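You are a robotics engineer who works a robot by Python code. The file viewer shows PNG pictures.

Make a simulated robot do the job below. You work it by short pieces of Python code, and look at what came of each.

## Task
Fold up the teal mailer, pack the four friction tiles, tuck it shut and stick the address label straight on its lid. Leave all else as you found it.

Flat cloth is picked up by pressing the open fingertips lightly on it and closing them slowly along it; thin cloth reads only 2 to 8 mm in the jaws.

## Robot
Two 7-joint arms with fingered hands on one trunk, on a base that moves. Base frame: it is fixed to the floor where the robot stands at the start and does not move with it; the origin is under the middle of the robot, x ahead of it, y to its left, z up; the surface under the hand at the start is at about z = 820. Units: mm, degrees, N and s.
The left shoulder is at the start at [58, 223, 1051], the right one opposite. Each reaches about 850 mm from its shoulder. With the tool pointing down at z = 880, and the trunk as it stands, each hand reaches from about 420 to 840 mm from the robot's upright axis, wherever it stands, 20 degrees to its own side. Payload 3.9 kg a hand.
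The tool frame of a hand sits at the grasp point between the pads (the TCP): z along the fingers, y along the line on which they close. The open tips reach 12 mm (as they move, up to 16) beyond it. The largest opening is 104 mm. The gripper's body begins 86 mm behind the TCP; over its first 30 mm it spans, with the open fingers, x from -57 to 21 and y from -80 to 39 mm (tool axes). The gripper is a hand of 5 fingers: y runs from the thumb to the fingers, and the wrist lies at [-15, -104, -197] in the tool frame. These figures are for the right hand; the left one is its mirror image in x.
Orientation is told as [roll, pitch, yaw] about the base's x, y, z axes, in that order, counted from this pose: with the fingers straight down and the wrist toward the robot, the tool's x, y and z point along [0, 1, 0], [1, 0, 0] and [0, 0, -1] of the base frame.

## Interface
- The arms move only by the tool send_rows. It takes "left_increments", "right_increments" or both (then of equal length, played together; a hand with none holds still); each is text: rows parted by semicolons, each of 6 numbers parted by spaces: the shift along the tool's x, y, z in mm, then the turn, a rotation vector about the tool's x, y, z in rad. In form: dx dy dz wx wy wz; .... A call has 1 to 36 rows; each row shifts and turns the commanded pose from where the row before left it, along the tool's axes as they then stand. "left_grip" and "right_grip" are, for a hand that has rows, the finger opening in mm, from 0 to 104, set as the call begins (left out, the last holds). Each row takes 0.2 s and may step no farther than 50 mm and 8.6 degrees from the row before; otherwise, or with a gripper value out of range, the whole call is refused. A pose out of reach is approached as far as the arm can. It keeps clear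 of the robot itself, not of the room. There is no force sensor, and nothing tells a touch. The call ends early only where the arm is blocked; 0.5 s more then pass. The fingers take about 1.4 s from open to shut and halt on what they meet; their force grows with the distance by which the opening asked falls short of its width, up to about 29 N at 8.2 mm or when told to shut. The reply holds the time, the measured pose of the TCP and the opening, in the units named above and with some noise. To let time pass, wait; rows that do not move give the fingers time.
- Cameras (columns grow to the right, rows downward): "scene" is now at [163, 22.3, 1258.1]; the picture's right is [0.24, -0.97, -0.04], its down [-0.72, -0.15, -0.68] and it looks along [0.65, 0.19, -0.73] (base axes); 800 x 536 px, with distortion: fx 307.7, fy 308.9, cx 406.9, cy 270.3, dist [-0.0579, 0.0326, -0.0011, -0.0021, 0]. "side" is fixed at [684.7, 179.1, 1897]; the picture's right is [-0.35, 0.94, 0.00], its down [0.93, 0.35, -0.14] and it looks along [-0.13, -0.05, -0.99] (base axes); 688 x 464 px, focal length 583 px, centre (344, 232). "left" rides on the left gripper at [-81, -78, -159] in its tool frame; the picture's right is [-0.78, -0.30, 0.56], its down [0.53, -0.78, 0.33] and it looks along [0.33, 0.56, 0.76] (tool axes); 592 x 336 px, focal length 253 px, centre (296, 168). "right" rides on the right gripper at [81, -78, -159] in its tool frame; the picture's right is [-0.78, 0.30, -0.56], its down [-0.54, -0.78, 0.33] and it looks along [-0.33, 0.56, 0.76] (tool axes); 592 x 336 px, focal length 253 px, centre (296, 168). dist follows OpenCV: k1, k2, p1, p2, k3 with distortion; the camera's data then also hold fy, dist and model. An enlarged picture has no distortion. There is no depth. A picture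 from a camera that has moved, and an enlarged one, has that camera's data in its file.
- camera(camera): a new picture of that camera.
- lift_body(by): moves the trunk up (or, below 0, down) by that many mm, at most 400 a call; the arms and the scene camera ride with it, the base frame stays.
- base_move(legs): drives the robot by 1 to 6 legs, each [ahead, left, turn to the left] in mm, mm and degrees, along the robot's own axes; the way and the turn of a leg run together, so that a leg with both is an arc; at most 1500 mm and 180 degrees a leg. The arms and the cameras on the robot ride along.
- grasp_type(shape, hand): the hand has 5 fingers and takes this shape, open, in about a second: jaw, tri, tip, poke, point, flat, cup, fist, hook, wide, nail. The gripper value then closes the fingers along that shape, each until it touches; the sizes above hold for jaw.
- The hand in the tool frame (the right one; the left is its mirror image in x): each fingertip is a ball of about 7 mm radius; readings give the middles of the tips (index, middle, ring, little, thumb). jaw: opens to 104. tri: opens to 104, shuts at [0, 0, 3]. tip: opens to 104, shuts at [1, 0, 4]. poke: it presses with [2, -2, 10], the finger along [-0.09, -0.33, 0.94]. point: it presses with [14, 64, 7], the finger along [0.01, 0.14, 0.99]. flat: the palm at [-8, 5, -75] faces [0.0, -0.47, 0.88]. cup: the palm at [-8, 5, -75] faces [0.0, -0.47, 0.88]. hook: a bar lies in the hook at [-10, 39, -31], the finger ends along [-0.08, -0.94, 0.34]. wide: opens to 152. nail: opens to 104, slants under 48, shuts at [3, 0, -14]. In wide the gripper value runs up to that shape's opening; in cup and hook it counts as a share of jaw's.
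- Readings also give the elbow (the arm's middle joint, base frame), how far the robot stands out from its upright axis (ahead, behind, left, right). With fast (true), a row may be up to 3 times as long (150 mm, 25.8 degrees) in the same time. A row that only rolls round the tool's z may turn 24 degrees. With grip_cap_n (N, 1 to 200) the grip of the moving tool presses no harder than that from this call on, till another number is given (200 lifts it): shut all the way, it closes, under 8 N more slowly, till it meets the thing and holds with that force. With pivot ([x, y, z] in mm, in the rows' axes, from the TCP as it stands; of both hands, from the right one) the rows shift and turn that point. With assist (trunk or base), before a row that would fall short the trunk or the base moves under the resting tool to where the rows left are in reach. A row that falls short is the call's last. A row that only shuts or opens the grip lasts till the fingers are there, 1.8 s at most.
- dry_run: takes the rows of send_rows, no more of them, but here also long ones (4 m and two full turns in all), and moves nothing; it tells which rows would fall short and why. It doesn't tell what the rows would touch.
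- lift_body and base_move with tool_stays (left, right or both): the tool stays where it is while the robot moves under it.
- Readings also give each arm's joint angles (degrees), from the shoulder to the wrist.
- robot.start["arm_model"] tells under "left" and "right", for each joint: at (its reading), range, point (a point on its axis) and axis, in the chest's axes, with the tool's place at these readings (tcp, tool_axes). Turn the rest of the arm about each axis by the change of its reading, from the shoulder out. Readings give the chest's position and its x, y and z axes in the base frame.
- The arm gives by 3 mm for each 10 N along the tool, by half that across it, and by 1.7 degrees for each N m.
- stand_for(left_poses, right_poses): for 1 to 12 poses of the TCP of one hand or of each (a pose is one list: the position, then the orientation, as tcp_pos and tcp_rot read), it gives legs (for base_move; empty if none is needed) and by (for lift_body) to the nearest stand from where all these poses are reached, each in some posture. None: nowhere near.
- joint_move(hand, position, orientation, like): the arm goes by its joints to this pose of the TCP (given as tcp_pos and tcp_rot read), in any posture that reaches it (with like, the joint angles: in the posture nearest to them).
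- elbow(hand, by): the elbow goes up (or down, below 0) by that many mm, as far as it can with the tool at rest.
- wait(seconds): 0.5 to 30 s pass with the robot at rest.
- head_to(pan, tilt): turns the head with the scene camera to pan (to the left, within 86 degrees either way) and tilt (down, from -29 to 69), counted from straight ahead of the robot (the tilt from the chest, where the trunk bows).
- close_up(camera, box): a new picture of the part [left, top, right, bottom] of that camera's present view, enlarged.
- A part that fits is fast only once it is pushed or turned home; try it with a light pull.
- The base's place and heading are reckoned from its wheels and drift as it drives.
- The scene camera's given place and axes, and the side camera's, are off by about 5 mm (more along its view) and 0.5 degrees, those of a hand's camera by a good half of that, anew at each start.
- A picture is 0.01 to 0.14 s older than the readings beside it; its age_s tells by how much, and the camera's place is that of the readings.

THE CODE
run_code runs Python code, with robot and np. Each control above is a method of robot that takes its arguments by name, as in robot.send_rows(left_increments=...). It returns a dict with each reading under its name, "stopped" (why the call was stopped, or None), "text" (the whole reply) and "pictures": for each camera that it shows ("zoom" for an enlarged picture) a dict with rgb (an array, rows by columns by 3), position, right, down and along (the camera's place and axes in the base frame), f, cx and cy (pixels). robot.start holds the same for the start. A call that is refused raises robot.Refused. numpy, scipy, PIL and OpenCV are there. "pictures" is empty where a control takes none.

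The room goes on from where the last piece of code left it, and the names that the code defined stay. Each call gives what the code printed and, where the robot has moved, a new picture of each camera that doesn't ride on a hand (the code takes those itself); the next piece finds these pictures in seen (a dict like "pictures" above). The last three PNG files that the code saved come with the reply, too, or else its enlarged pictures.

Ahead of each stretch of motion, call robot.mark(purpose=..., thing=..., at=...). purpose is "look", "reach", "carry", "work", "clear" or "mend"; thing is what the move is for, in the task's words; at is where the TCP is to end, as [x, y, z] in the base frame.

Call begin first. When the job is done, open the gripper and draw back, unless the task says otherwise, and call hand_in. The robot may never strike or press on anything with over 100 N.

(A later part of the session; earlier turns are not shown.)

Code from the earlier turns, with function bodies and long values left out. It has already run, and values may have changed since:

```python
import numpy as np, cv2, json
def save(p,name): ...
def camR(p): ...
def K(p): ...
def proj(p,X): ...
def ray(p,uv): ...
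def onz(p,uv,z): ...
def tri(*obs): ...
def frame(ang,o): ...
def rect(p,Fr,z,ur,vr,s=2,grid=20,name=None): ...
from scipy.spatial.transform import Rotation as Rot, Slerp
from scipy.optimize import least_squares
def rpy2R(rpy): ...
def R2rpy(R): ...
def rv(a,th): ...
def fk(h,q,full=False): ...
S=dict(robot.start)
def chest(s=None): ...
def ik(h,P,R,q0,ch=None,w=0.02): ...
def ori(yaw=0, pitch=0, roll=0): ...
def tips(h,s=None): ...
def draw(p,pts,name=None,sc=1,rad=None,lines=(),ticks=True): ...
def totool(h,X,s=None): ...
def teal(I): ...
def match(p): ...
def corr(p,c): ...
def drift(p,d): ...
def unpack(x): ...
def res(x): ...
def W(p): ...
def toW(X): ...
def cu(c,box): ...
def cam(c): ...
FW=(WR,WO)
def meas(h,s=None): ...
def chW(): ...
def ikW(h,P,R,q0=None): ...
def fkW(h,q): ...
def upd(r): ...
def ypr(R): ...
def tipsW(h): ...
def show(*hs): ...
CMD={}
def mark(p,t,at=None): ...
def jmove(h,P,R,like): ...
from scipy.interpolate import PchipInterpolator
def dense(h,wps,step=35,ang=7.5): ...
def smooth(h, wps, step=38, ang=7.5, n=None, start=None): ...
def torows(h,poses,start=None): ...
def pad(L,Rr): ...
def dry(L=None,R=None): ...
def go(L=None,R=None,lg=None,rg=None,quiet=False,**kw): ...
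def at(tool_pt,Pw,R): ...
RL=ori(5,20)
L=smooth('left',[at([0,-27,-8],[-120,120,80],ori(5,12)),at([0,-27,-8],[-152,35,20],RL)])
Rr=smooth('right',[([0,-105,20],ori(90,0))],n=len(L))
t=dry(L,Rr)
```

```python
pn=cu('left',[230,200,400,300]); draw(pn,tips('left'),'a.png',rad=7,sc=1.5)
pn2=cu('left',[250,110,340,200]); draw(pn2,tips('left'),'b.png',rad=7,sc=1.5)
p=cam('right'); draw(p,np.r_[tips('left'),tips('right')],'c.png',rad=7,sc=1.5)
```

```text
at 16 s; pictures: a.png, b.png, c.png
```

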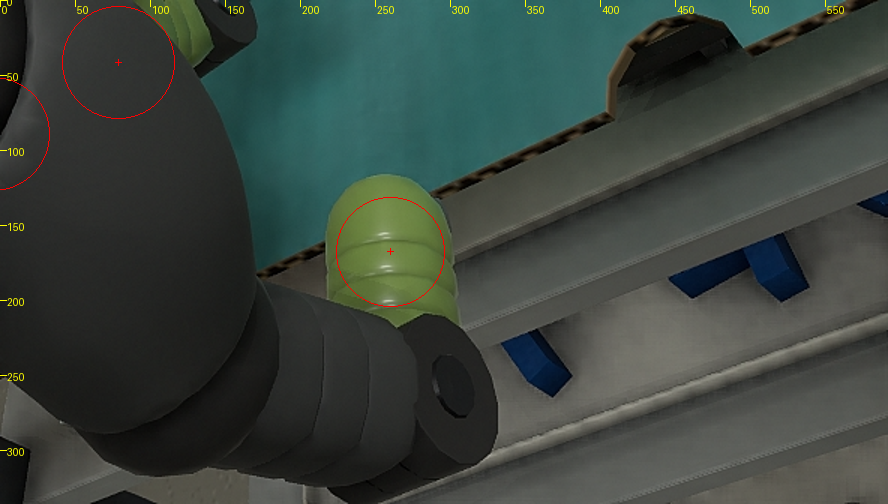

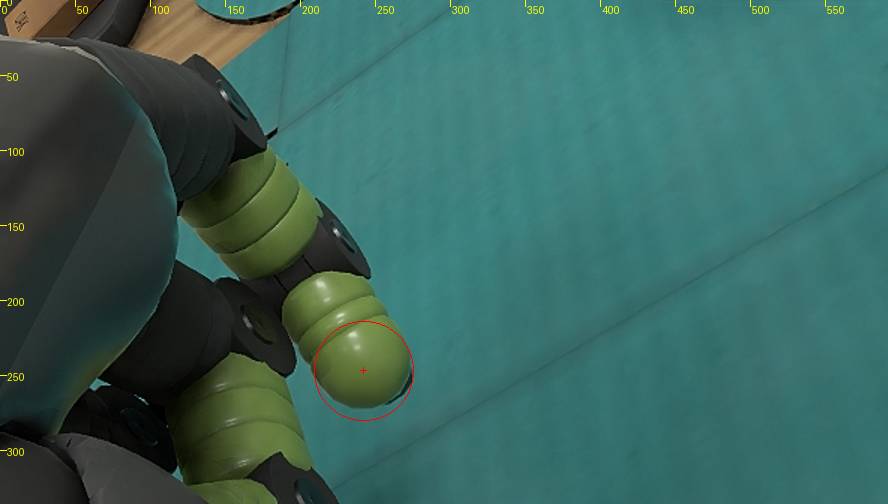

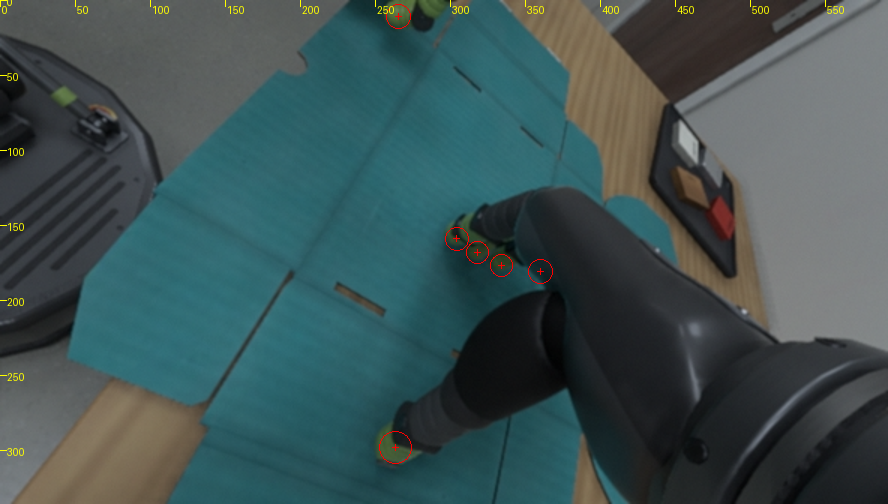

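```python
def onx(p,uv,x,h='left'):
    o,v=ray(p,uv); o=totool(h,o); v=v@rpy2R(S[h+'_tcp_rot']); return o+v*(x-o[0])/v[0]
for x in (0,-3,-6): print(x,'IP',onx(pn,(268,268),x),'MCP',onx(pn,(120,262),x-3),'DIP',onx(pn2,(212,173),x-2),'PIP',onx(pn2,(135,82),x-5))
mark('work','hold the mailer down',[0,-105,11])
go(R=dense('right',[([0,-105,14],None,2),([0,-105,11],None,2)])); print(S['right_fingertips'])
```

```text
0 IP [  0.  -49.3 -22. ] MCP [ -3.  -49.3 -65.2] DIP [ -2.   48.4 -18. ] PIP [ -5.   59.  -42.5]
-3 IP [ -3.  -50.4 -27.2] MCP [ -6.  -50.4 -68.9] DIP [ -5.   43.6 -23.5] PIP [ -8.   53.6 -47.2]
-6 IP [ -6.  -51.5 -32.4] MCP [ -9.  -51.6 -72.6] DIP [ -8.   38.7 -29. ] PIP [-11.   48.1 -52. ]
right P[  -0.4 -106.2   13.8] ypr[89.9  0.4  0. ] open 103.2 q[ 70  31 -46  88  88 -87 -44] err[-0.4 -1.2  2.8] [ 0.4 -0.  -0.1]
    tips I [ -6.2 -48.7  11.2] M [ 11.  -47.2  10. ] R [ 27.8 -47.7  13.8] L [ 42.7 -50.2  33.4] T [  -0.3 -164.7   11.2]
[[5.9, 57.5, 3.0], [-11.3, 59.0, 4.2], [-28.1, 58.6, 0.4], [-43.0, 56.3, -19.2], [-0.2, -58.5, 2.2]]
at 17 s; pictures: scene, side
```

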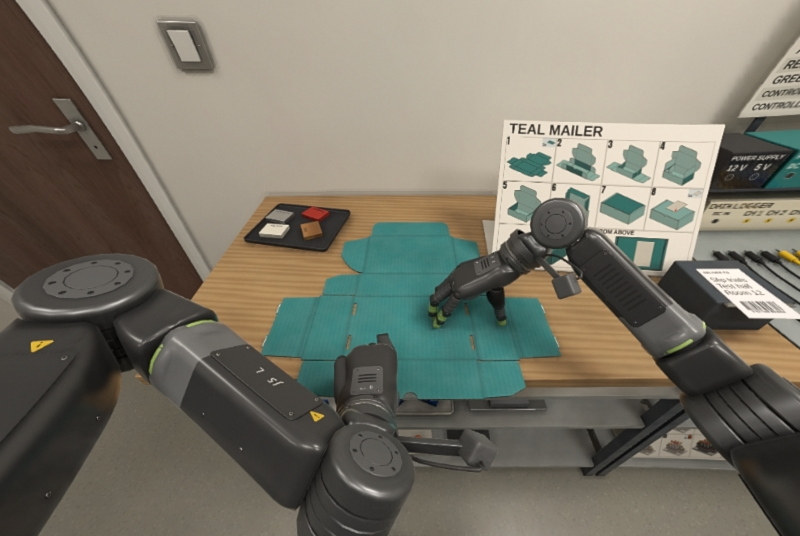

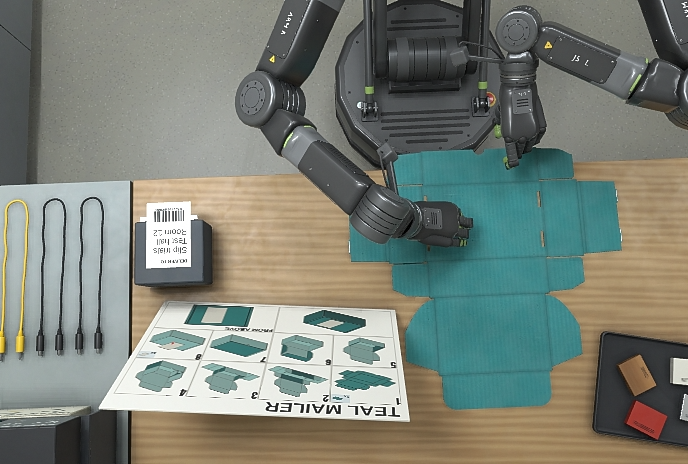

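```python
TH=np.array([-1.4,-30.9,-15.6]); IX=np.array([-1.2,30.1,-14.0])
def fw(th,r=55,off=8.5,v=35):
    t=np.radians(th); return np.array([-72-r*np.cos(t)-off*np.sin(t),v,1+r*np.sin(t)-off*np.cos(t)])
RL=ori(6,23)
L=smooth('left',[at(TH,[-153,35,-2],RL),at(TH,[-146,35,-11],RL),at(TH,[-128,35,-11],RL)],step=12)
L2=[at(TH,fw(th),ori(6,23-th/12)) for th in (3,10,18,26,34,42,50)]
t=dry(L+L2); print(t.split('\n')[0])
if t.startswith('every'):
    mark('work','fold the front wall up',L2[-1][0]); go(L+L2); show('right')
    p=cam('left'); draw(p,tips('left'),'a.png',rad=7,sc=1.5)
    p=cu('scene',[250,260,570,430]); draw(p,[],'b.png')
```

```text
every row is in reach
left P[-83.2  40.2  33. ] ypr[ 5.6 18.9  0.2] open 45.4 q[ 102   22 -102  133   34 -106  113] err[-3.3  0.2  0.1] [ 0.2 -0.  -0.3]
    tips I [-59.3  41.3  56. ] M [-103.3   47.6   76.5] R [-109.7   62.9   82. ] L [-113.9   73.3   88.2] T [-116.5   37.2   37.3]
right P[   1.2 -103.5   17.9] ypr[89.7  1.2 -0.5] open 103.7 q[ 70  31 -46  88  89 -87 -44] err[1.2 1.5 6.9] [ 1.2 -0.5 -0.3]
    tips I [ -4.4 -45.9  16.1] M [ 14.1 -44.5  16. ] R [ 29.6 -45.   19. ] L [ 44.3 -47.8  38.6] T [   1.1 -161.9   14.5]
at 20 s; pictures: scene, side, a.png, b.png
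```

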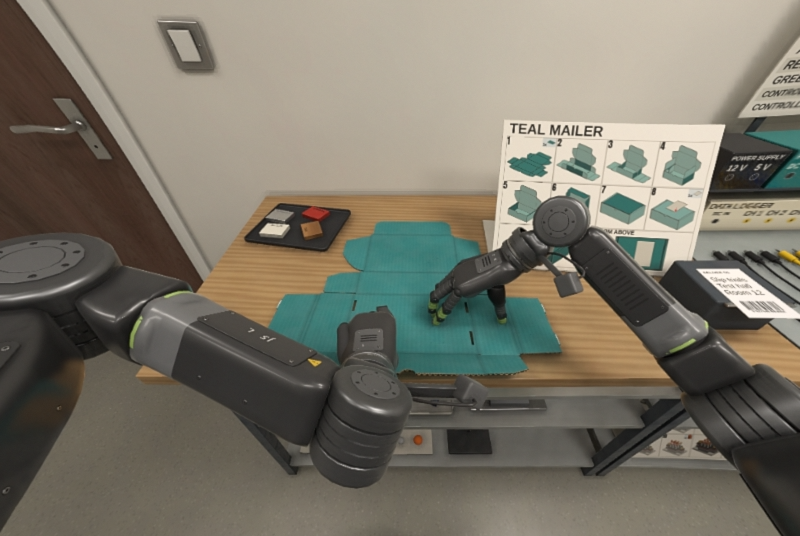

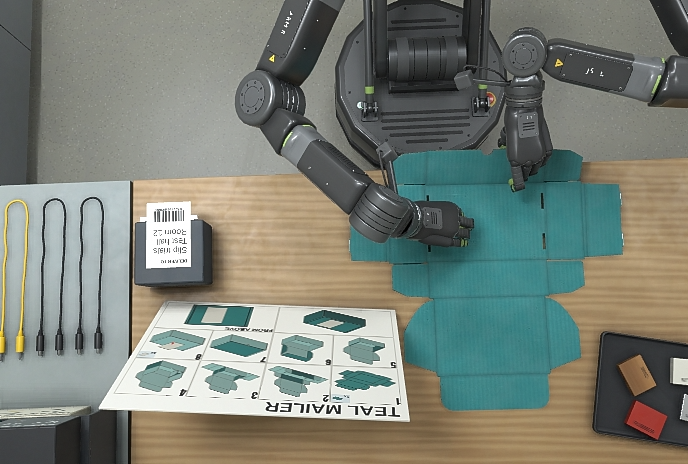

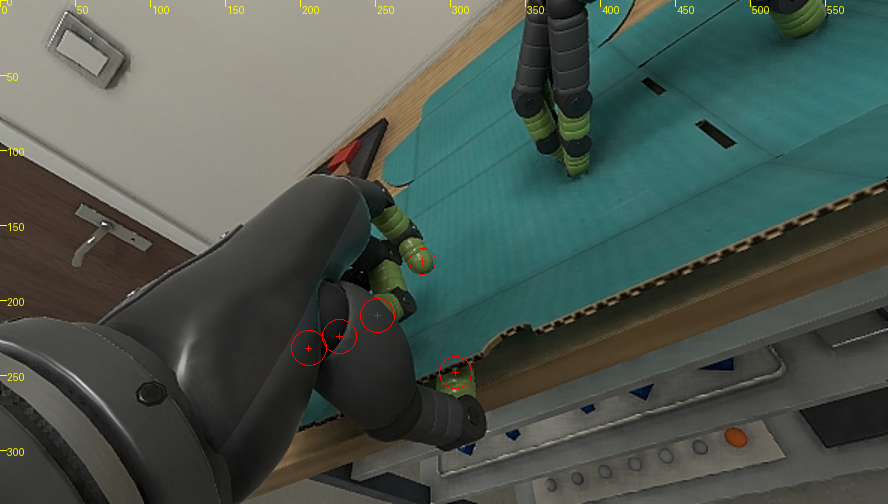

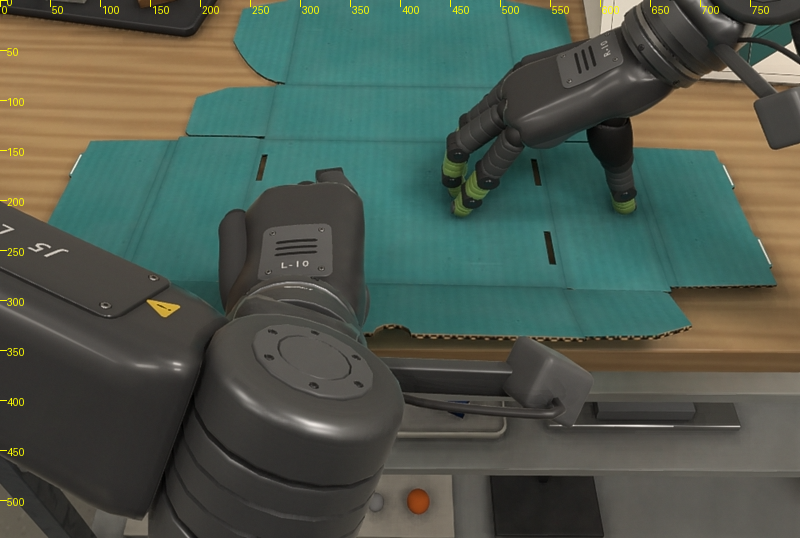

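```python
def H(R=np.eye(3),t=(0,0,0)):
    M=np.eye(4); M[:3,:3]=R; M[:3,3]=t; return M
def hinge(p,a,th): R=rv(a,th); p=np.array(p,float); return H(R,p-R@p)
DEF=dict(u=0,v=0,w=1,yaw=0,pit=0,rol=0,f=0,b=0,efl=0,efr=0,ebl=0,ebr=0,l1=0,l2=0,l3=0,r1=0,r2=0,r3=0,lid=0,wl=0,wr=0,t=0)
def boxT(m):
    m={**DEF,**m}; T={}
    B=H(rv([0,0,1],m['yaw'])@rv([0,1,0],m['pit'])@rv([1,0,0],m['rol']),[m['u'],m['v'],m['w']]); T['base']=B
    T['f']=B@hinge([-72,0,0],[0,1,0],m['f']); T['b']=B@hinge([72,0,0],[0,-1,0],m['b'])
    T['lid']=T['b']@hinge([140,0,0],[0,-1,0],m['lid']); T['t']=T['lid']@hinge([279,0,0],[0,-1,0],m['t'])
    for s,c in ((1,'l'),(-1,'r')):
        T['ef'+c]=T['f']@hinge([0,s*110,0],[s,0,0],m['ef'+c]); T['eb'+c]=T['b']@hinge([0,s*110,0],[s,0,0],m['eb'+c])
        T['w'+c]=T['lid']@hinge([0,s*102,0],[s,0,0],m['w'+c])
        T[c+'1']=B@hinge([0,s*112.5,0],[s,0,0],m[c+'1']); T[c+'2']=T[c+'1']@hinge([0,s*180.5,0],[s,0,0],m[c+'2']); T[c+'3']=T[c+'2']@hinge([0,s*186.5,0],[s,0,0],m[c+'3'])
    return T
POLY={'base':[(-72,-112.5),(72,-112.5),(72,112.5),(-72,112.5)],'f':[(-72,-110),(-139,-110),(-139,-10),(-129,0),(-139,10),(-139,110),(-72,110)],'b':[(72,-110),(140,-110),(140,110),(72,110)],
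'lid':[(140,-102),(279,-102),(279,102),(140,102)],'t':[(279,-97),(322,-97),(335,-91),(340,-79),(340,79),(335,91),(322,97),(279,97)]}
for s,c in ((1,'l'),(-1,'r')):
    POLY['ef'+c]=[(-75,s*110),(-137,s*110),(-134,s*152),(-121,s*178),(-79,s*178),(-75,s*174)]
    POLY['eb'+c]=[(75,s*110),(137,s*110),(134,s*152),(121,s*178),(79,s*178),(75,s*174)]
    POLY['w'+c]=[(141,s*102),(144,s*116),(153,s*129),(173,s*146),(200,s*160),(252,s*160),(272,s*102)]
    POLY[c+'1']=[(-73,s*112.5),(73,s*112.5),(73,s*180.5),(-73,s*180.5)]
    POLY[c+'2']=[(-69,s*180.5),(69,s*180.5),(69,s*186.5),(-69,s*186.5)]
    POLY[c+'3']=[(-69,s*186.5),(69,s*186.5),(66.5,s*251.5),(52,s*251.5),(50,s*255),(26,s*255),(24,s*251.5),(-24,s*251.5),(-26,s*255),(-50,s*255),(-52,s*251.5),(-66.5,s*251.5)]
def bp(m,k,uv,z=0):
    T=boxT(m)[k]; return (T@np.array([uv[0],uv[1],z,1.]))[:3]
def wire(m,keys=None):
    T=boxT(m); out=[]
    for k,pl_ in POLY.items():
        if keys and k not in keys: continue
        a=np.array([(x,y,0,1.) for x,y in pl_+pl_[:1]]); out.append(W((a@T[k].T)[:,:3]))
    return out
def fit(m,free,obs,prior=0.02):
    m={**DEF,**m}; x0=np.array([m[k] for k in free],float)
    def f(x):
        mm={**m,**dict(zip(free,x))}; T=boxT(mm); out=[]
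        for p,k,uv,px in obs:
            X=W((T[k]@np.array([uv[0],uv[1],uv[2] if len(uv)>2 else 0,1.]))[:3]); out+=list((proj(p,X)[0]-px)*((X-p['position'])@p['along'])/p['f'])
        return np.r_[out,prior*(x-x0)]
    s=least_squares(f,x0,loss='soft_l1',f_scale=1.5); mm={**m,**{k:round(float(a),1) for k,a in zip(free,s.x)}}
    print({k:mm[k] for k in free},'res',np.linalg.norm(s.fun[:2*len(obs)].reshape(-1,2),axis=1)); return mm
pa=p; pb=cu('side',[335,135,635,335])
draw(pa,[],'a.png',lines=wire({}),sc=1.5); draw(pb,[],'b.png',sc=1.7)
```

```text
at 20 s; pictures: a.png, b.png
```

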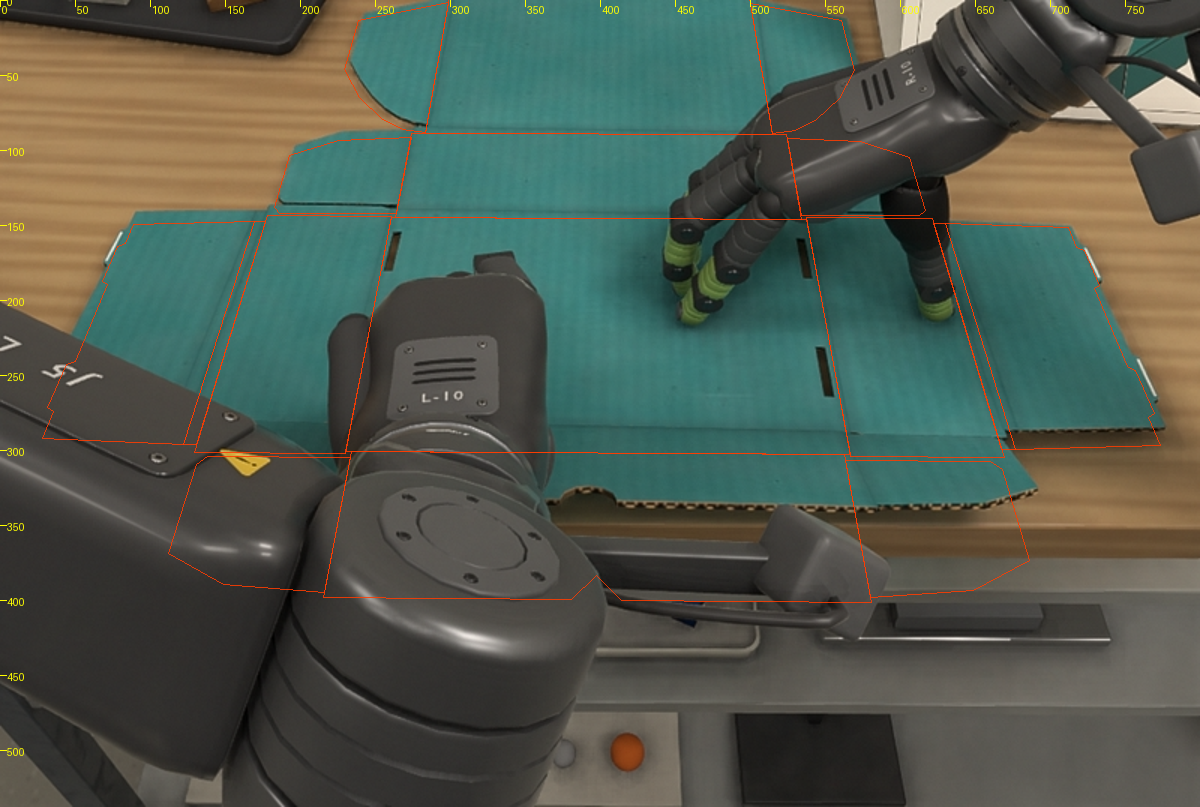

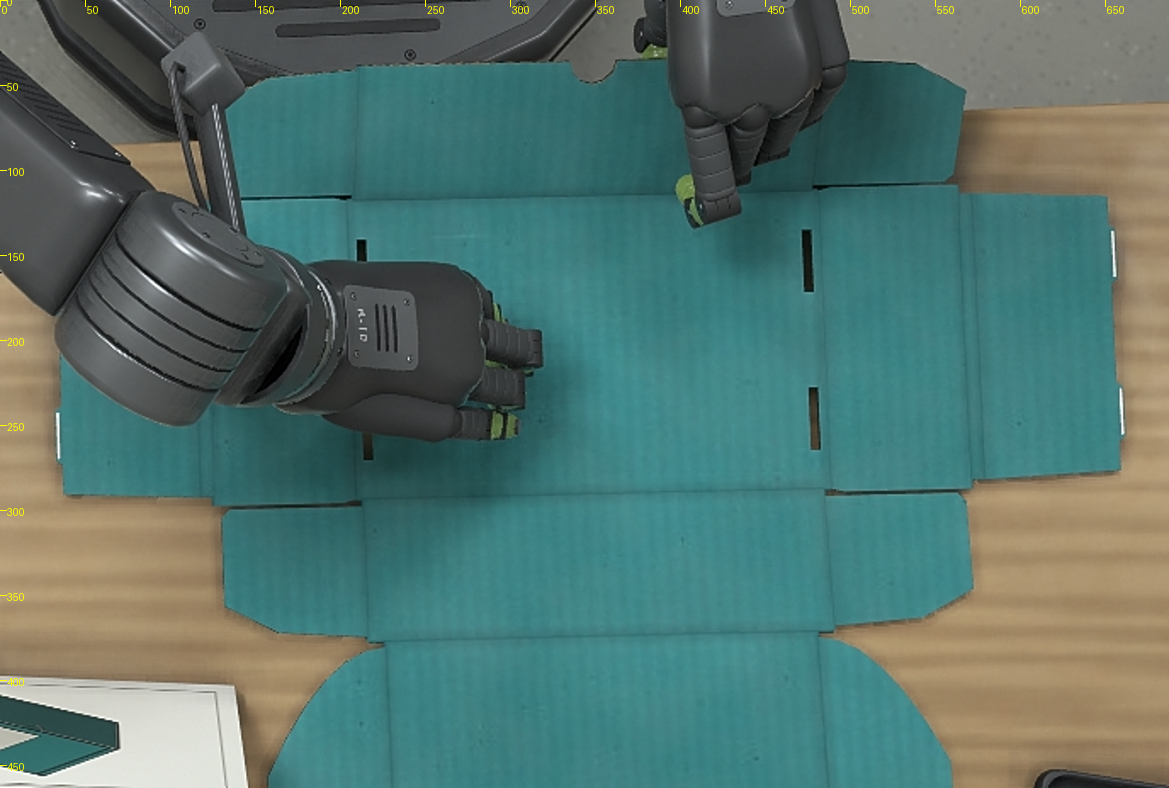

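```python
obs=[(pa,'base',(-72,-112,1),(566,290)),(pa,'r3',(-66.5,-251.5,1),(776,285)),(pa,'l3',(66.5,251.5,1),(90,141)),(pa,'f',(-139,-110,1),(579,338)),(pa,'efr',(-121,-178,1),(692,326)),(pa,'base',(72,112,1),(264,138)),
(pb,'base',(-72,-112,1),(206,116)),(pb,'base',(-72,112,1),(481,111)),(pb,'base',(72,112,1),(485,288)),(pb,'base',(72,-112,1),(212,295)),(pb,'l3',(-66.5,251.5,1),(651,116)),(pb,'l3',(66.5,251.5,1),(659,276)),(pb,'f',(-139,-110,1),(211,39)),(pb,'efl',(-121,178,1),(568,53))]
m=fit({},['u','v','w','yaw','pit','rol','f','l1','r1'],obs)
print(bp(m,'base',(-72,-112)),bp(m,'base',(-72,112)),bp(m,'base',(72,-112)),bp(m,'base',(72,112)),bp(m,'f',(-139,35)))
print(S['left_fingertips'],S['right_fingertips'])
```

```text
{'u': 3.6, 'v': 1.3, 'w': 7.0, 'yaw': -1.0, 'pit': 3.9, 'rol': -0.4, 'f': 28.9, 'l1': 0.5, 'r1': 0.4} res [1.  0.7 1.2 2.9 0.6 1.8 1.3 1.3 2.4 0.5 1.3 1.2 0.8 1.1]
[ -70.1 -109.4   12.7] [-66.3 114.5  11.1] [  73.5 -111.9    2.9] [ 77.3 112.    1.3] [-123.9   38.8   47.9]
[[-1.2, 30.1, -14.0], [9.5, -4.1, -47.3], [25.4, -7.0, -54.1], [36.2, -7.9, -60.9], [0.3, -30.2, -14.9]] [[5.9, 57.5, 3.0], [-12.6, 59.0, 3.2], [-28.1, 58.6, 0.4], [-43.0, 56.3, -19.2], [-0.2, -58.5, 2.2]]
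at 20 s; pictures: none, as the robot has not moved
```

```python
L2=[at(TH,fw(th,r=54)+[4,0,0],ori(6,23-th/12)) for th in (57,64,71,78,85,92,99,106,112,116)]
Rr=dense('right',[([0,-105,8.5],None,3)])
t=dry(L2,Rr); print(t.split('\n')[0])
if t.startswith('every'):
    mark('work','fold the front wall up',L2[-1][0]); go(L2,Rr); print(S['left_fingertips'])
    p=cam('left'); draw(p,tips('left'),'a.png',rad=7,sc=1.5)
    pa=cu('scene',[250,260,570,430]); draw(pa,[],'b.png',lines=wire({'f':115},['f','efl','efr','base']),sc=1.5)
```

```text
every row is in reach
left P[-21.6  39.1  48.4] ypr[ 5.7 13.1 -0.2] open 45.4 q[104  25 -97 120  41 -93 101] err[-3.  -0.8  3.2] [-0.2  0.2 -0.3]
    tips I [ 4.5 40.6 68.9] M [-37.2  47.3  93.5] R [-43.1  62.7  99.4] L [-46.6  73.2 105.8] T [-54.9  34.7  55.8]
right P[  -0.5 -103.3   13.8] ypr[89.8  1.  -0.2] open 103.6 q[ 69  31 -46  88  88 -86 -44] err[-0.5  1.7  5.3] [ 1.  -0.2 -0.2]
    tips I [ -6.2 -45.7  11.8] M [ 10.2 -43.5  12.2] R [ 27.8 -44.8  14.5] L [ 42.7 -47.5  34.1] T [  -0.5 -163.7   10.9]
[[-1.2, 30.1, -14.0], [9.5, -4.1, -47.3], [25.4, -7.0, -54.1], [36.2, -7.9, -60.9], [-1.2, -31.0, -14.8]]
at 23 s; pictures: scene, side, a.png, b.png
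```

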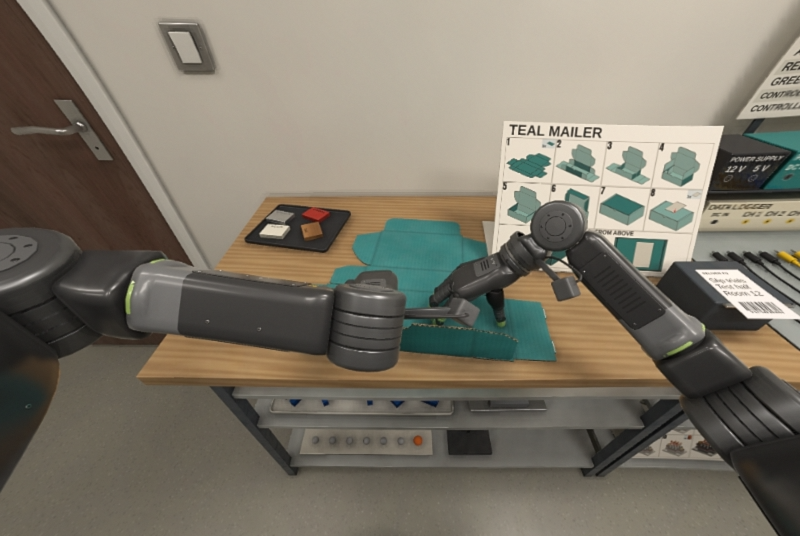

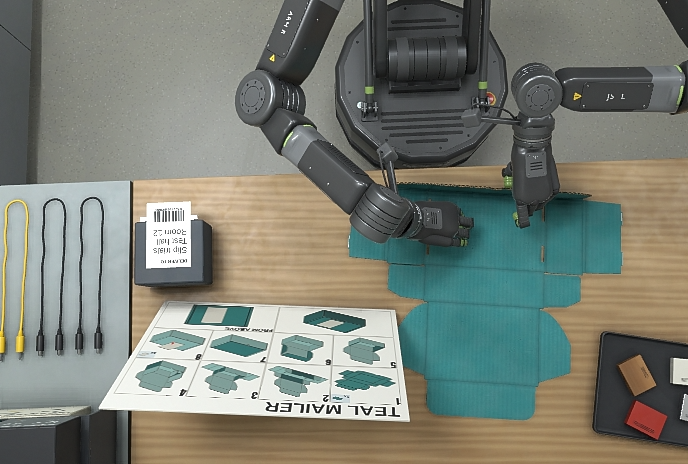

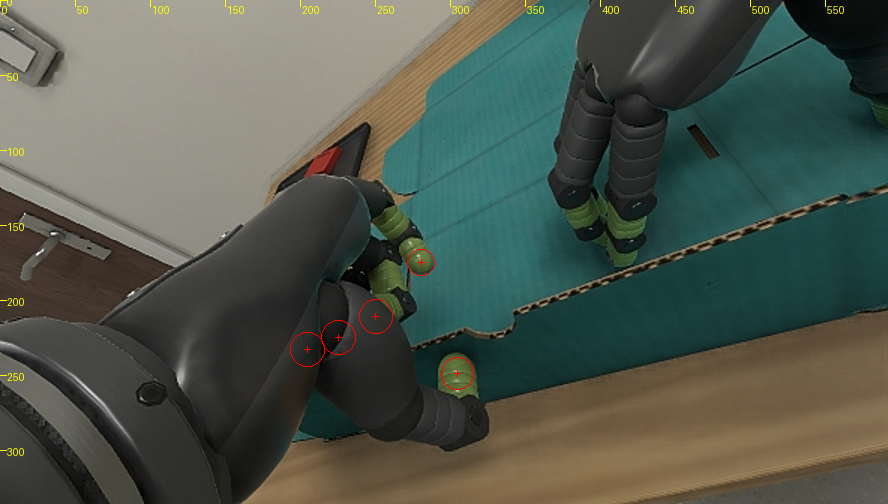

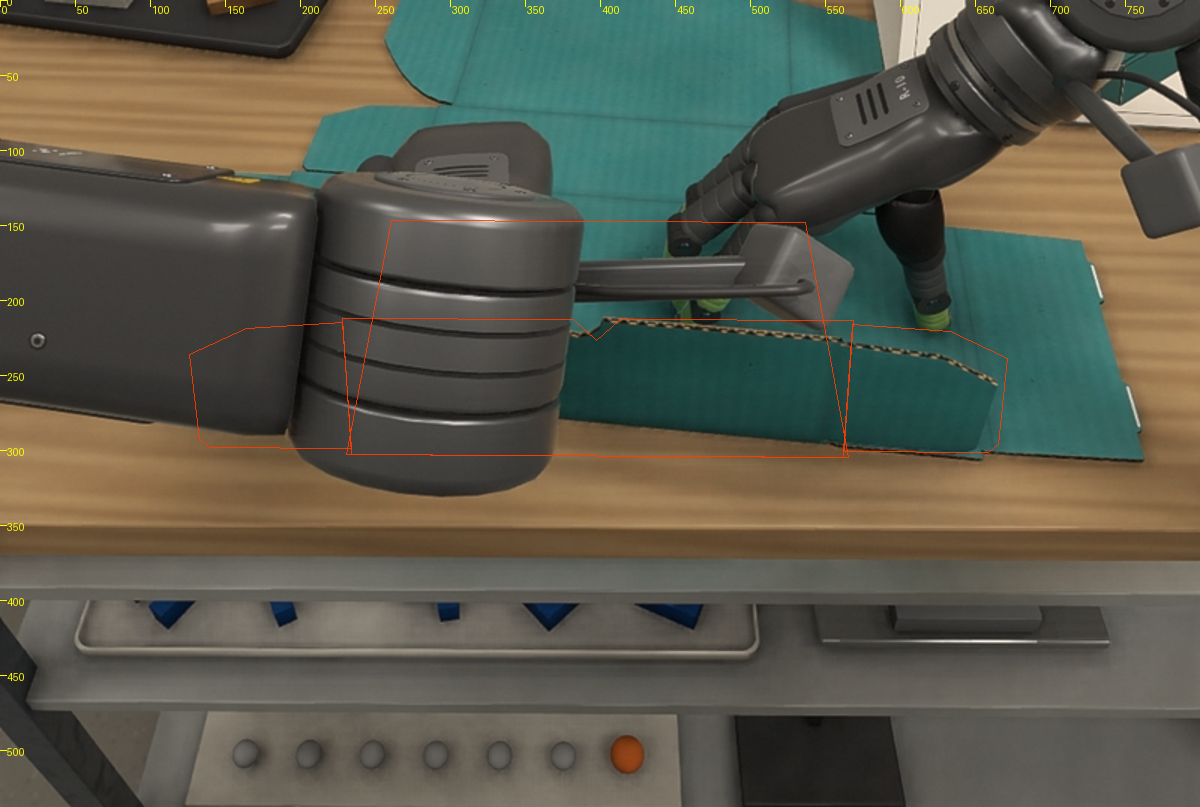

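```python
pb=cu('side',[335,160,645,430]); draw(pb,[],'a.png',sc=1.7)
I=rect(pb,FW,822.3,(-170,400),(-300,300),2,20,'b.png')
pc=cu('scene',[420,190,560,290]); draw(pc,[],'c.png')
```

```text
at 23 s; pictures: a.png, b.png, c.png
```

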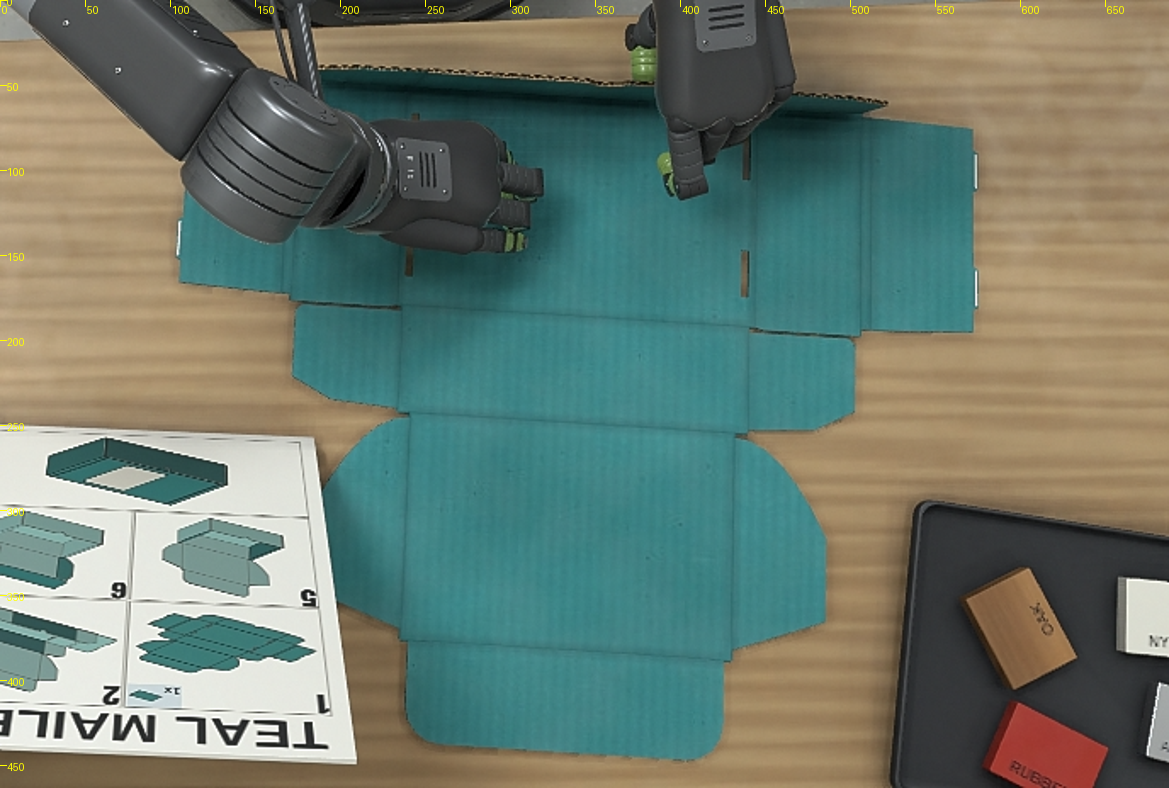

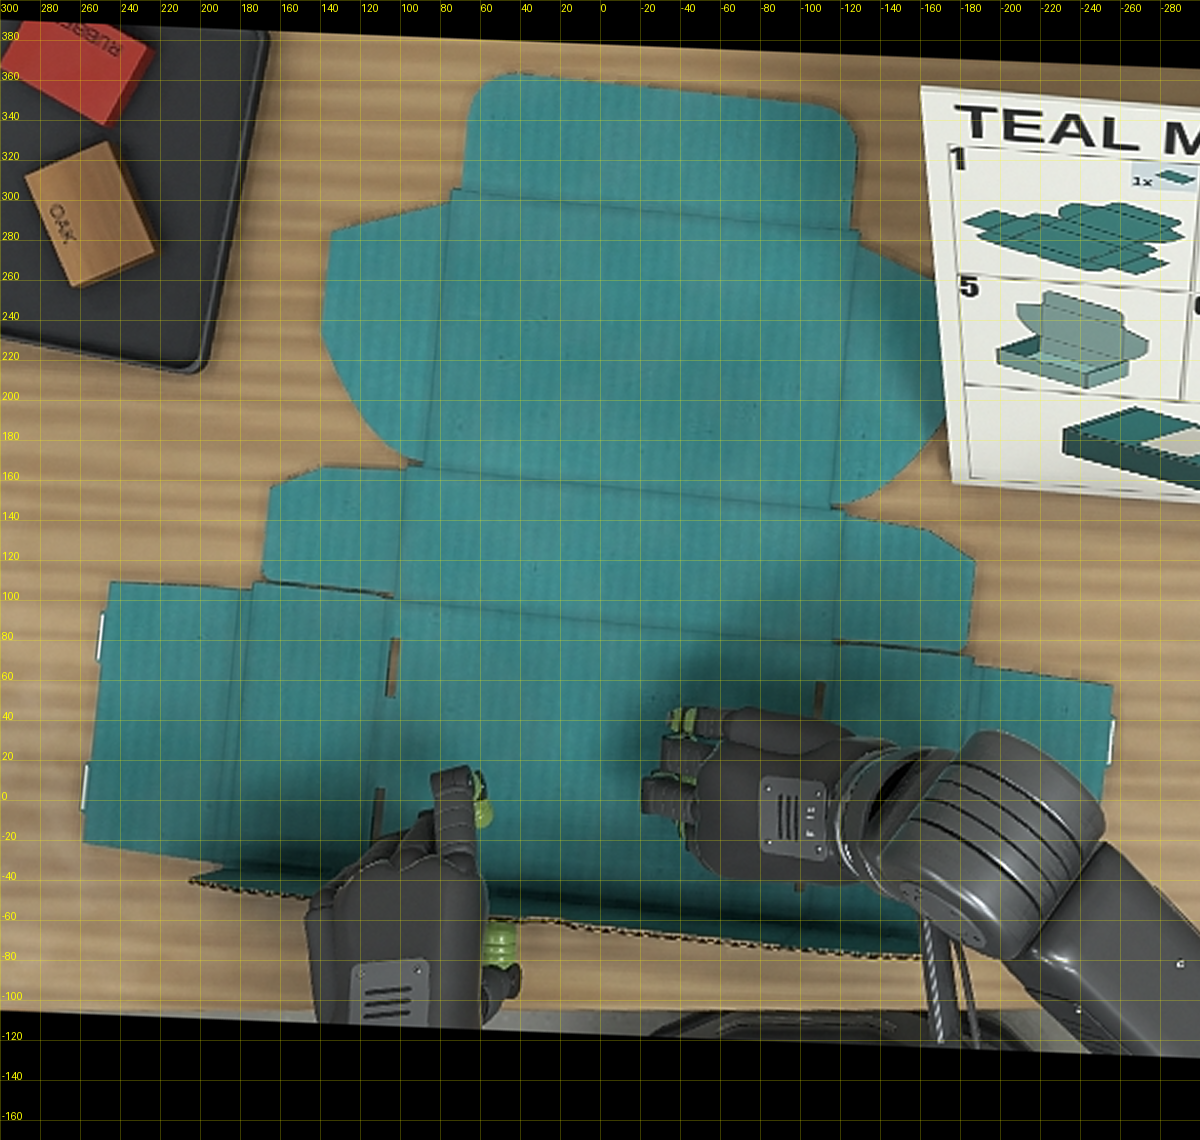

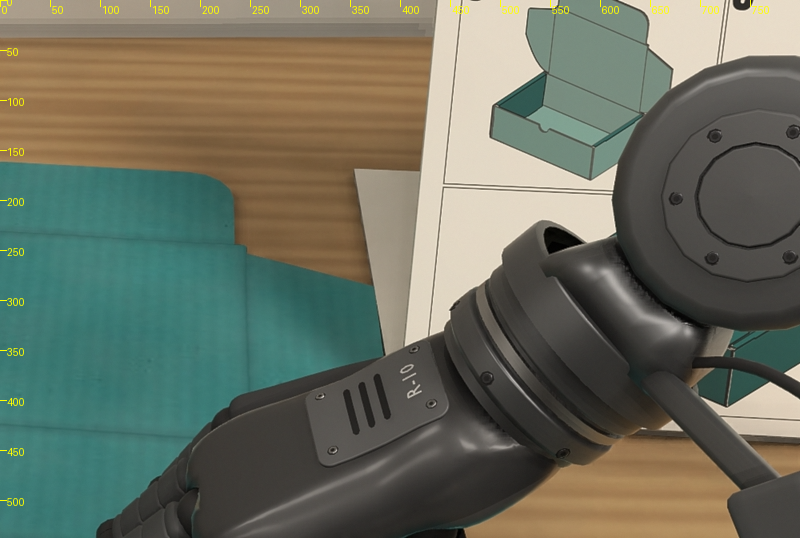

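```python
def fw2(th,hu,r=54,off=8.5,v=35): return fw(th,r,off,v)+[hu+72,0,0]
L2=[at(TH,fw2(th,-52)+[3,0,-2],ori(6,14)) for th in (88,78,68,58)]
mark('work','fold the front wall up',L2[-1][0]); go(L2); show('right')
p=cam('left'); draw(p,tips('left'),'a.png',rad=7,sc=1.5)
pa=cu('scene',[380,280,570,400]); draw(pa,[],'b.png',sc=1.2)
pb=cu('side',[335,160,645,430]); draw(pb,[],'c.png',sc=1.7)
```

```text
left P[-53.5  39.6  33.2] ypr[ 6.  13.9 -0.2] open 45.0 q[103  24 -99 126  39 -98 107] err[-2.1 -0.3  0.6] [-0.2  0.1 -0. ]
    tips I [-27.7  41.2  54. ] M [-69.8  47.6  78.1] R [-75.9  63.   83.9] L [-79.5  73.5  90.3] T [-86.2  35.2  40.5]
right P[  -0.8 -103.1   13.8] ypr[90.   1.1 -0.2] open 103.6 q[ 70  31 -46  88  89 -86 -44] err[-0.8  1.9  5.3] [ 1.1 -0.2 -0. ]
    tips I [ -6.7 -45.6  11.9] M [  9.8 -43.3  11.7] R [ 27.3 -44.5  14.6] L [ 42.1 -47.2  34.2] T [  -0.6 -163.5   10.8]
at 24 s; pictures: scene, side, a.png, b.png, c.png
```

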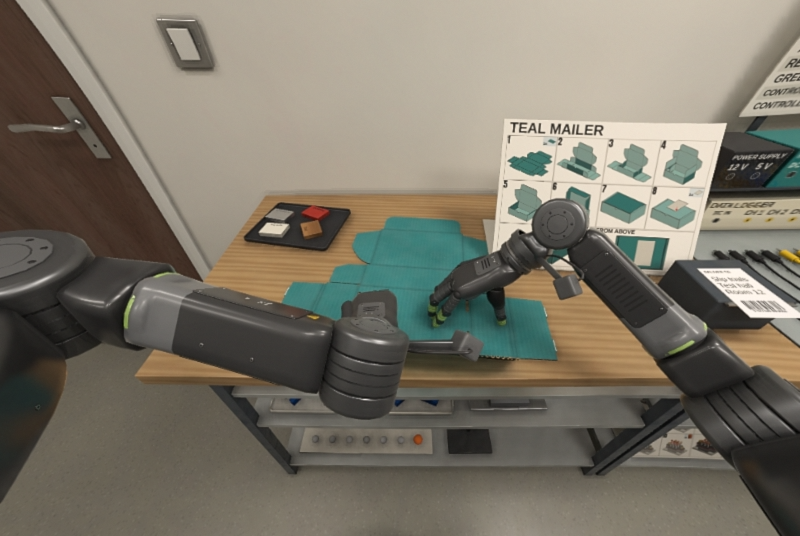

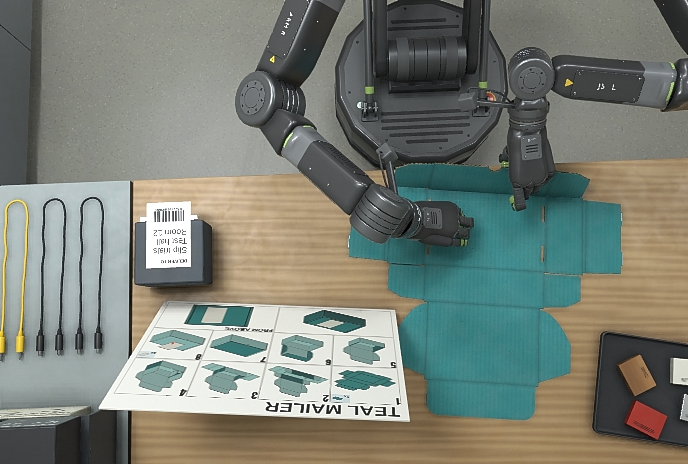

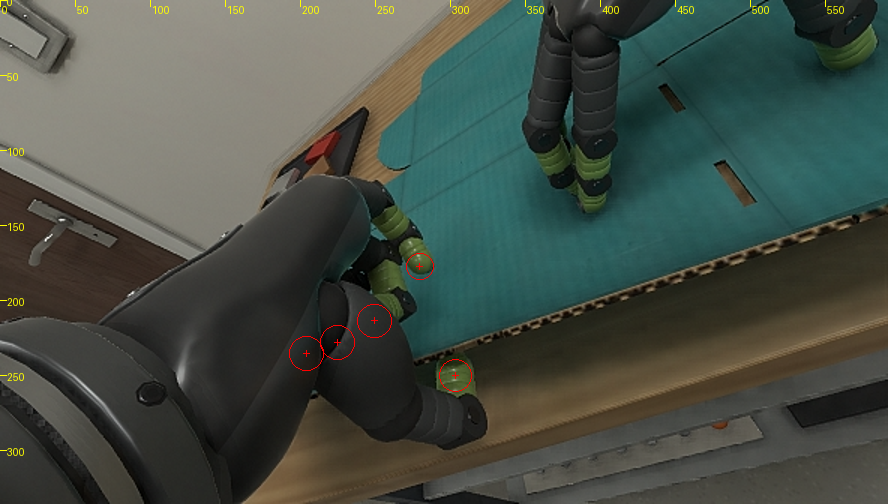

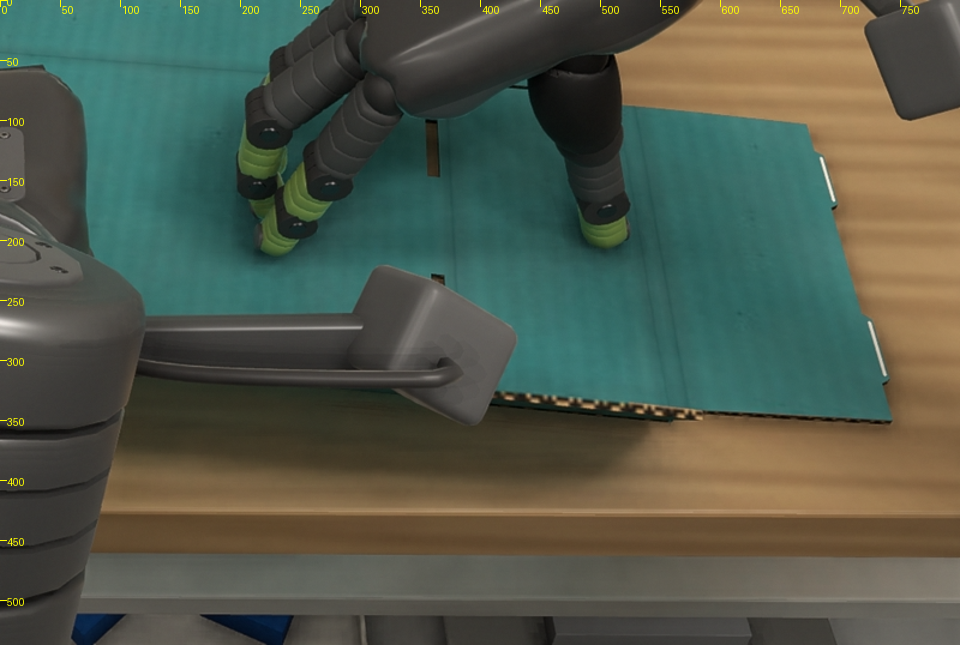

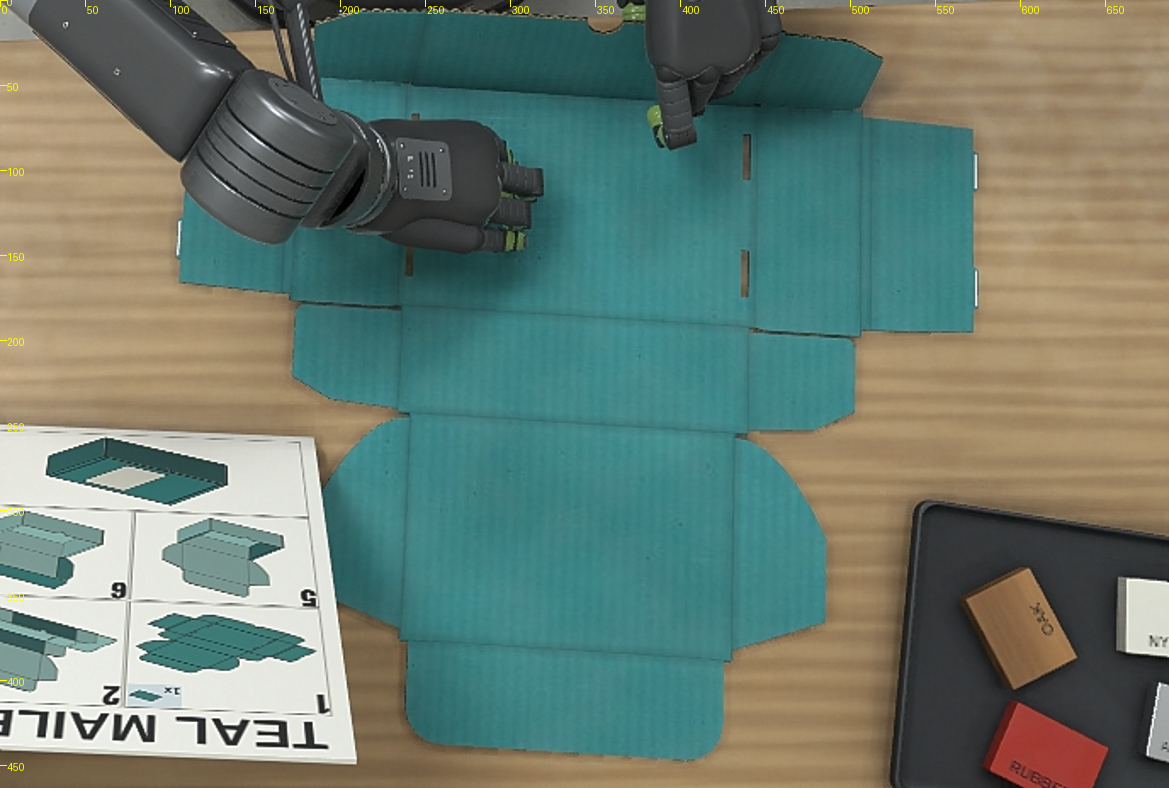

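```python
obs=[(pb,'efl',(-121,178,1),(519,34)),(pb,'f',(-139,-110,1),(246,7)),(pb,'base',(72,112,1),(441,192)),(pb,'base',(72,-112,1),(237,180)),(pb,'l3',(-66.5,251.5,1),(572,76)),(pb,'l3',(66.5,251.5,1),(572,195)),(pb,'r3',(66.5,-251.5,1),(105,166)),(pb,'lid',(279,102,1),(431,389)),(pb,'lid',(279,-102,1),(235,376)),(pa,'r3',(-66.5,-251.5,1),(742,351)),(pa,'efr',(-121,-178,0),(585,345))]
m=fit({'f':60},['u','v','yaw','f'],obs)
Tf=boxT(m)['f']; print('thumb in wall frame',(np.linalg.inv(Tf)@np.r_[tipsW('left')[4],1])[:3], S['left_fingertips'][4])
p=cu('left',[260,215,350,275]); draw(p,tips('left')[4],'a.png',rad=7,sc=1.5)
p=cam('right'); draw(p,tips('left')[4],'b.png',rad=7,sc=1.5,lines=wire(m,['f','efr','base']))
```

```text
{'u': 17.4, 'v': 0.8, 'yaw': -5.8, 'f': 59.1} res [1.6 5.3 1.5 2.7 2.3 0.3 1.2 0.8 1.3 1.3 2. ]
thumb in wall frame [-123.6   23.7   -9.3] [-1.1, -30.2, -15.0]
at 24 s; pictures: a.png, b.png
```

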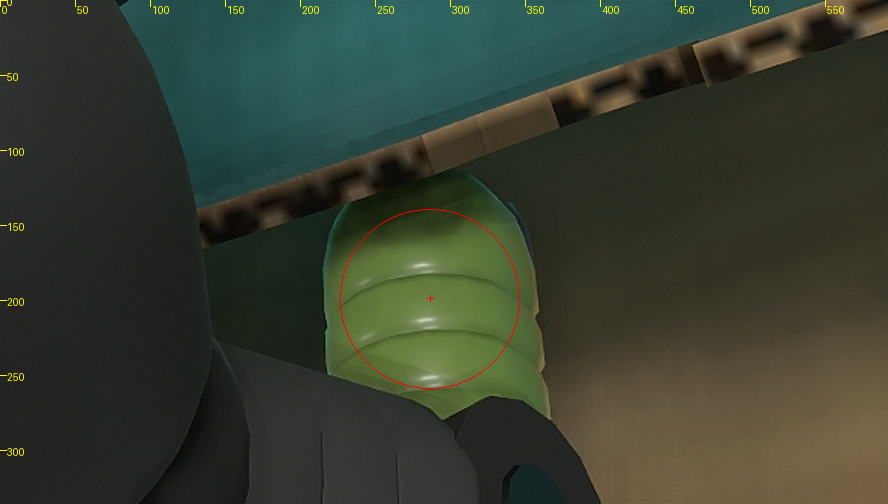

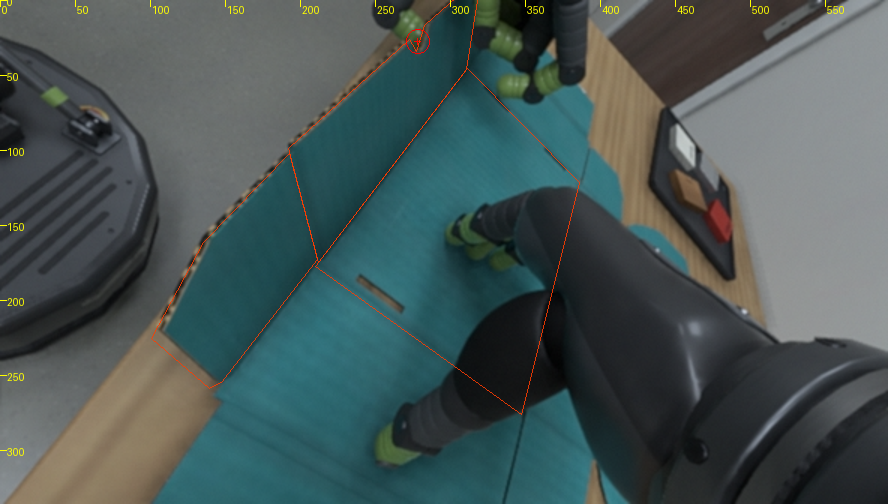

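```python
P,R=CMD['left']
L=smooth('left',[(P+[-34,0,4],R),(P+[-36,10,55],ori(0,14)),([-40,200,130],ori(-50,15))],step=30)
Rr=smooth('right',[([0,-105,24],None),([24,-70,30],ori(84.2,0))],n=len(L))
t=dry(L,Rr); print(t.split('\n')[0])
if t.startswith('every'):
    mark('mend','teal mailer',Rr[-1][0]); go(L,Rr)
    upd(robot.grasp_type(shape='tip',hand='right')); upd(robot.grasp_type(shape='flat',hand='left')); show(); print(S['left_fingertips'],S['right_fingertips'])
    pb=cu('side',[335,150,645,420]); draw(pb,[],'a.png',sc=1.7,lines=wire(m,['f','efl','efr','base']))
    pa=cu('scene',[250,260,570,430]); draw(pa,[],'b.png',sc=1.4,lines=wire(m,['f','efl','efr','base']))
```

```text
every row is in reach
left P[-42.2 200.  129.7] ypr[-50.2  14.7  -0.2] open 45.4 q[107  72 -86 117 102 -47  -6] err[-2.2 -0.  -0.3] [ 0.1  0.3 -0.3]
    tips I [-26.7 179.6 150.9] M [-45.  218.4 174.4] R [-35.7 232.1 180.2] L [-29.  241.  186.5] T [-65.3 225.7 136. ]
right P[ 24.8 -69.2  29.5] ypr[84.3  0.   0.2] open 103.6 q[ 74  26 -48  83  84 -85 -37] err[ 0.8  0.8 -0.5] [0.  0.2 0.1]
    tips I [ 24.6 -11.4  26.5] M [ 42.6 -11.9  25.1] R [ 58.6 -13.7  29. ] L [ 73.3 -17.5  48.5] T [  19.  -129.3   27.7]
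left P[-42.2 200.  129.7] ypr[-50.1  14.7  -0.2] open 96.1 q[107  72 -86 117 102 -47  -6] err[-2.2 -0.  -0.3] [ 0.1  0.3 -0.2]
    tips I [  4.4 127.1 174.6] M [ 25.8 135.1 167.7] R [ 36.8 158.5 168.7] L [ 36.9 191.8 172.2] T [-54.  140.1 187. ]
right P[ 24.9 -69.4  29.5] ypr[84.3  0.   0.2] open 97.7 q[ 74  26 -48  83  84 -86 -37] err[ 0.9  0.6 -0.5] [0.  0.2 0.1]
    tips I [ 30.  -11.3  27.6] M [ 33.5 -73.6  77.6] R [ 49.3 -79.   84.2] L [ 60.2 -81.8  91.7] T [  19.1 -129.5   27.7]
[[-11.1, 94.4, -21.6], [10.5, 100.0, -13.1], [34.0, 89.7, -16.9], [55.3, 65.9, -26.8], [-47.6, 51.7, -45.5]] [[0.7, 58.3, 1.9], [-8.8, -3.4, -48.1], [-25.1, -7.2, -54.8], [-36.2, -8.9, -62.3], [-0.2, -60.4, 1.8]]
at 31 s; pictures: scene, side, a.png, b.png
```

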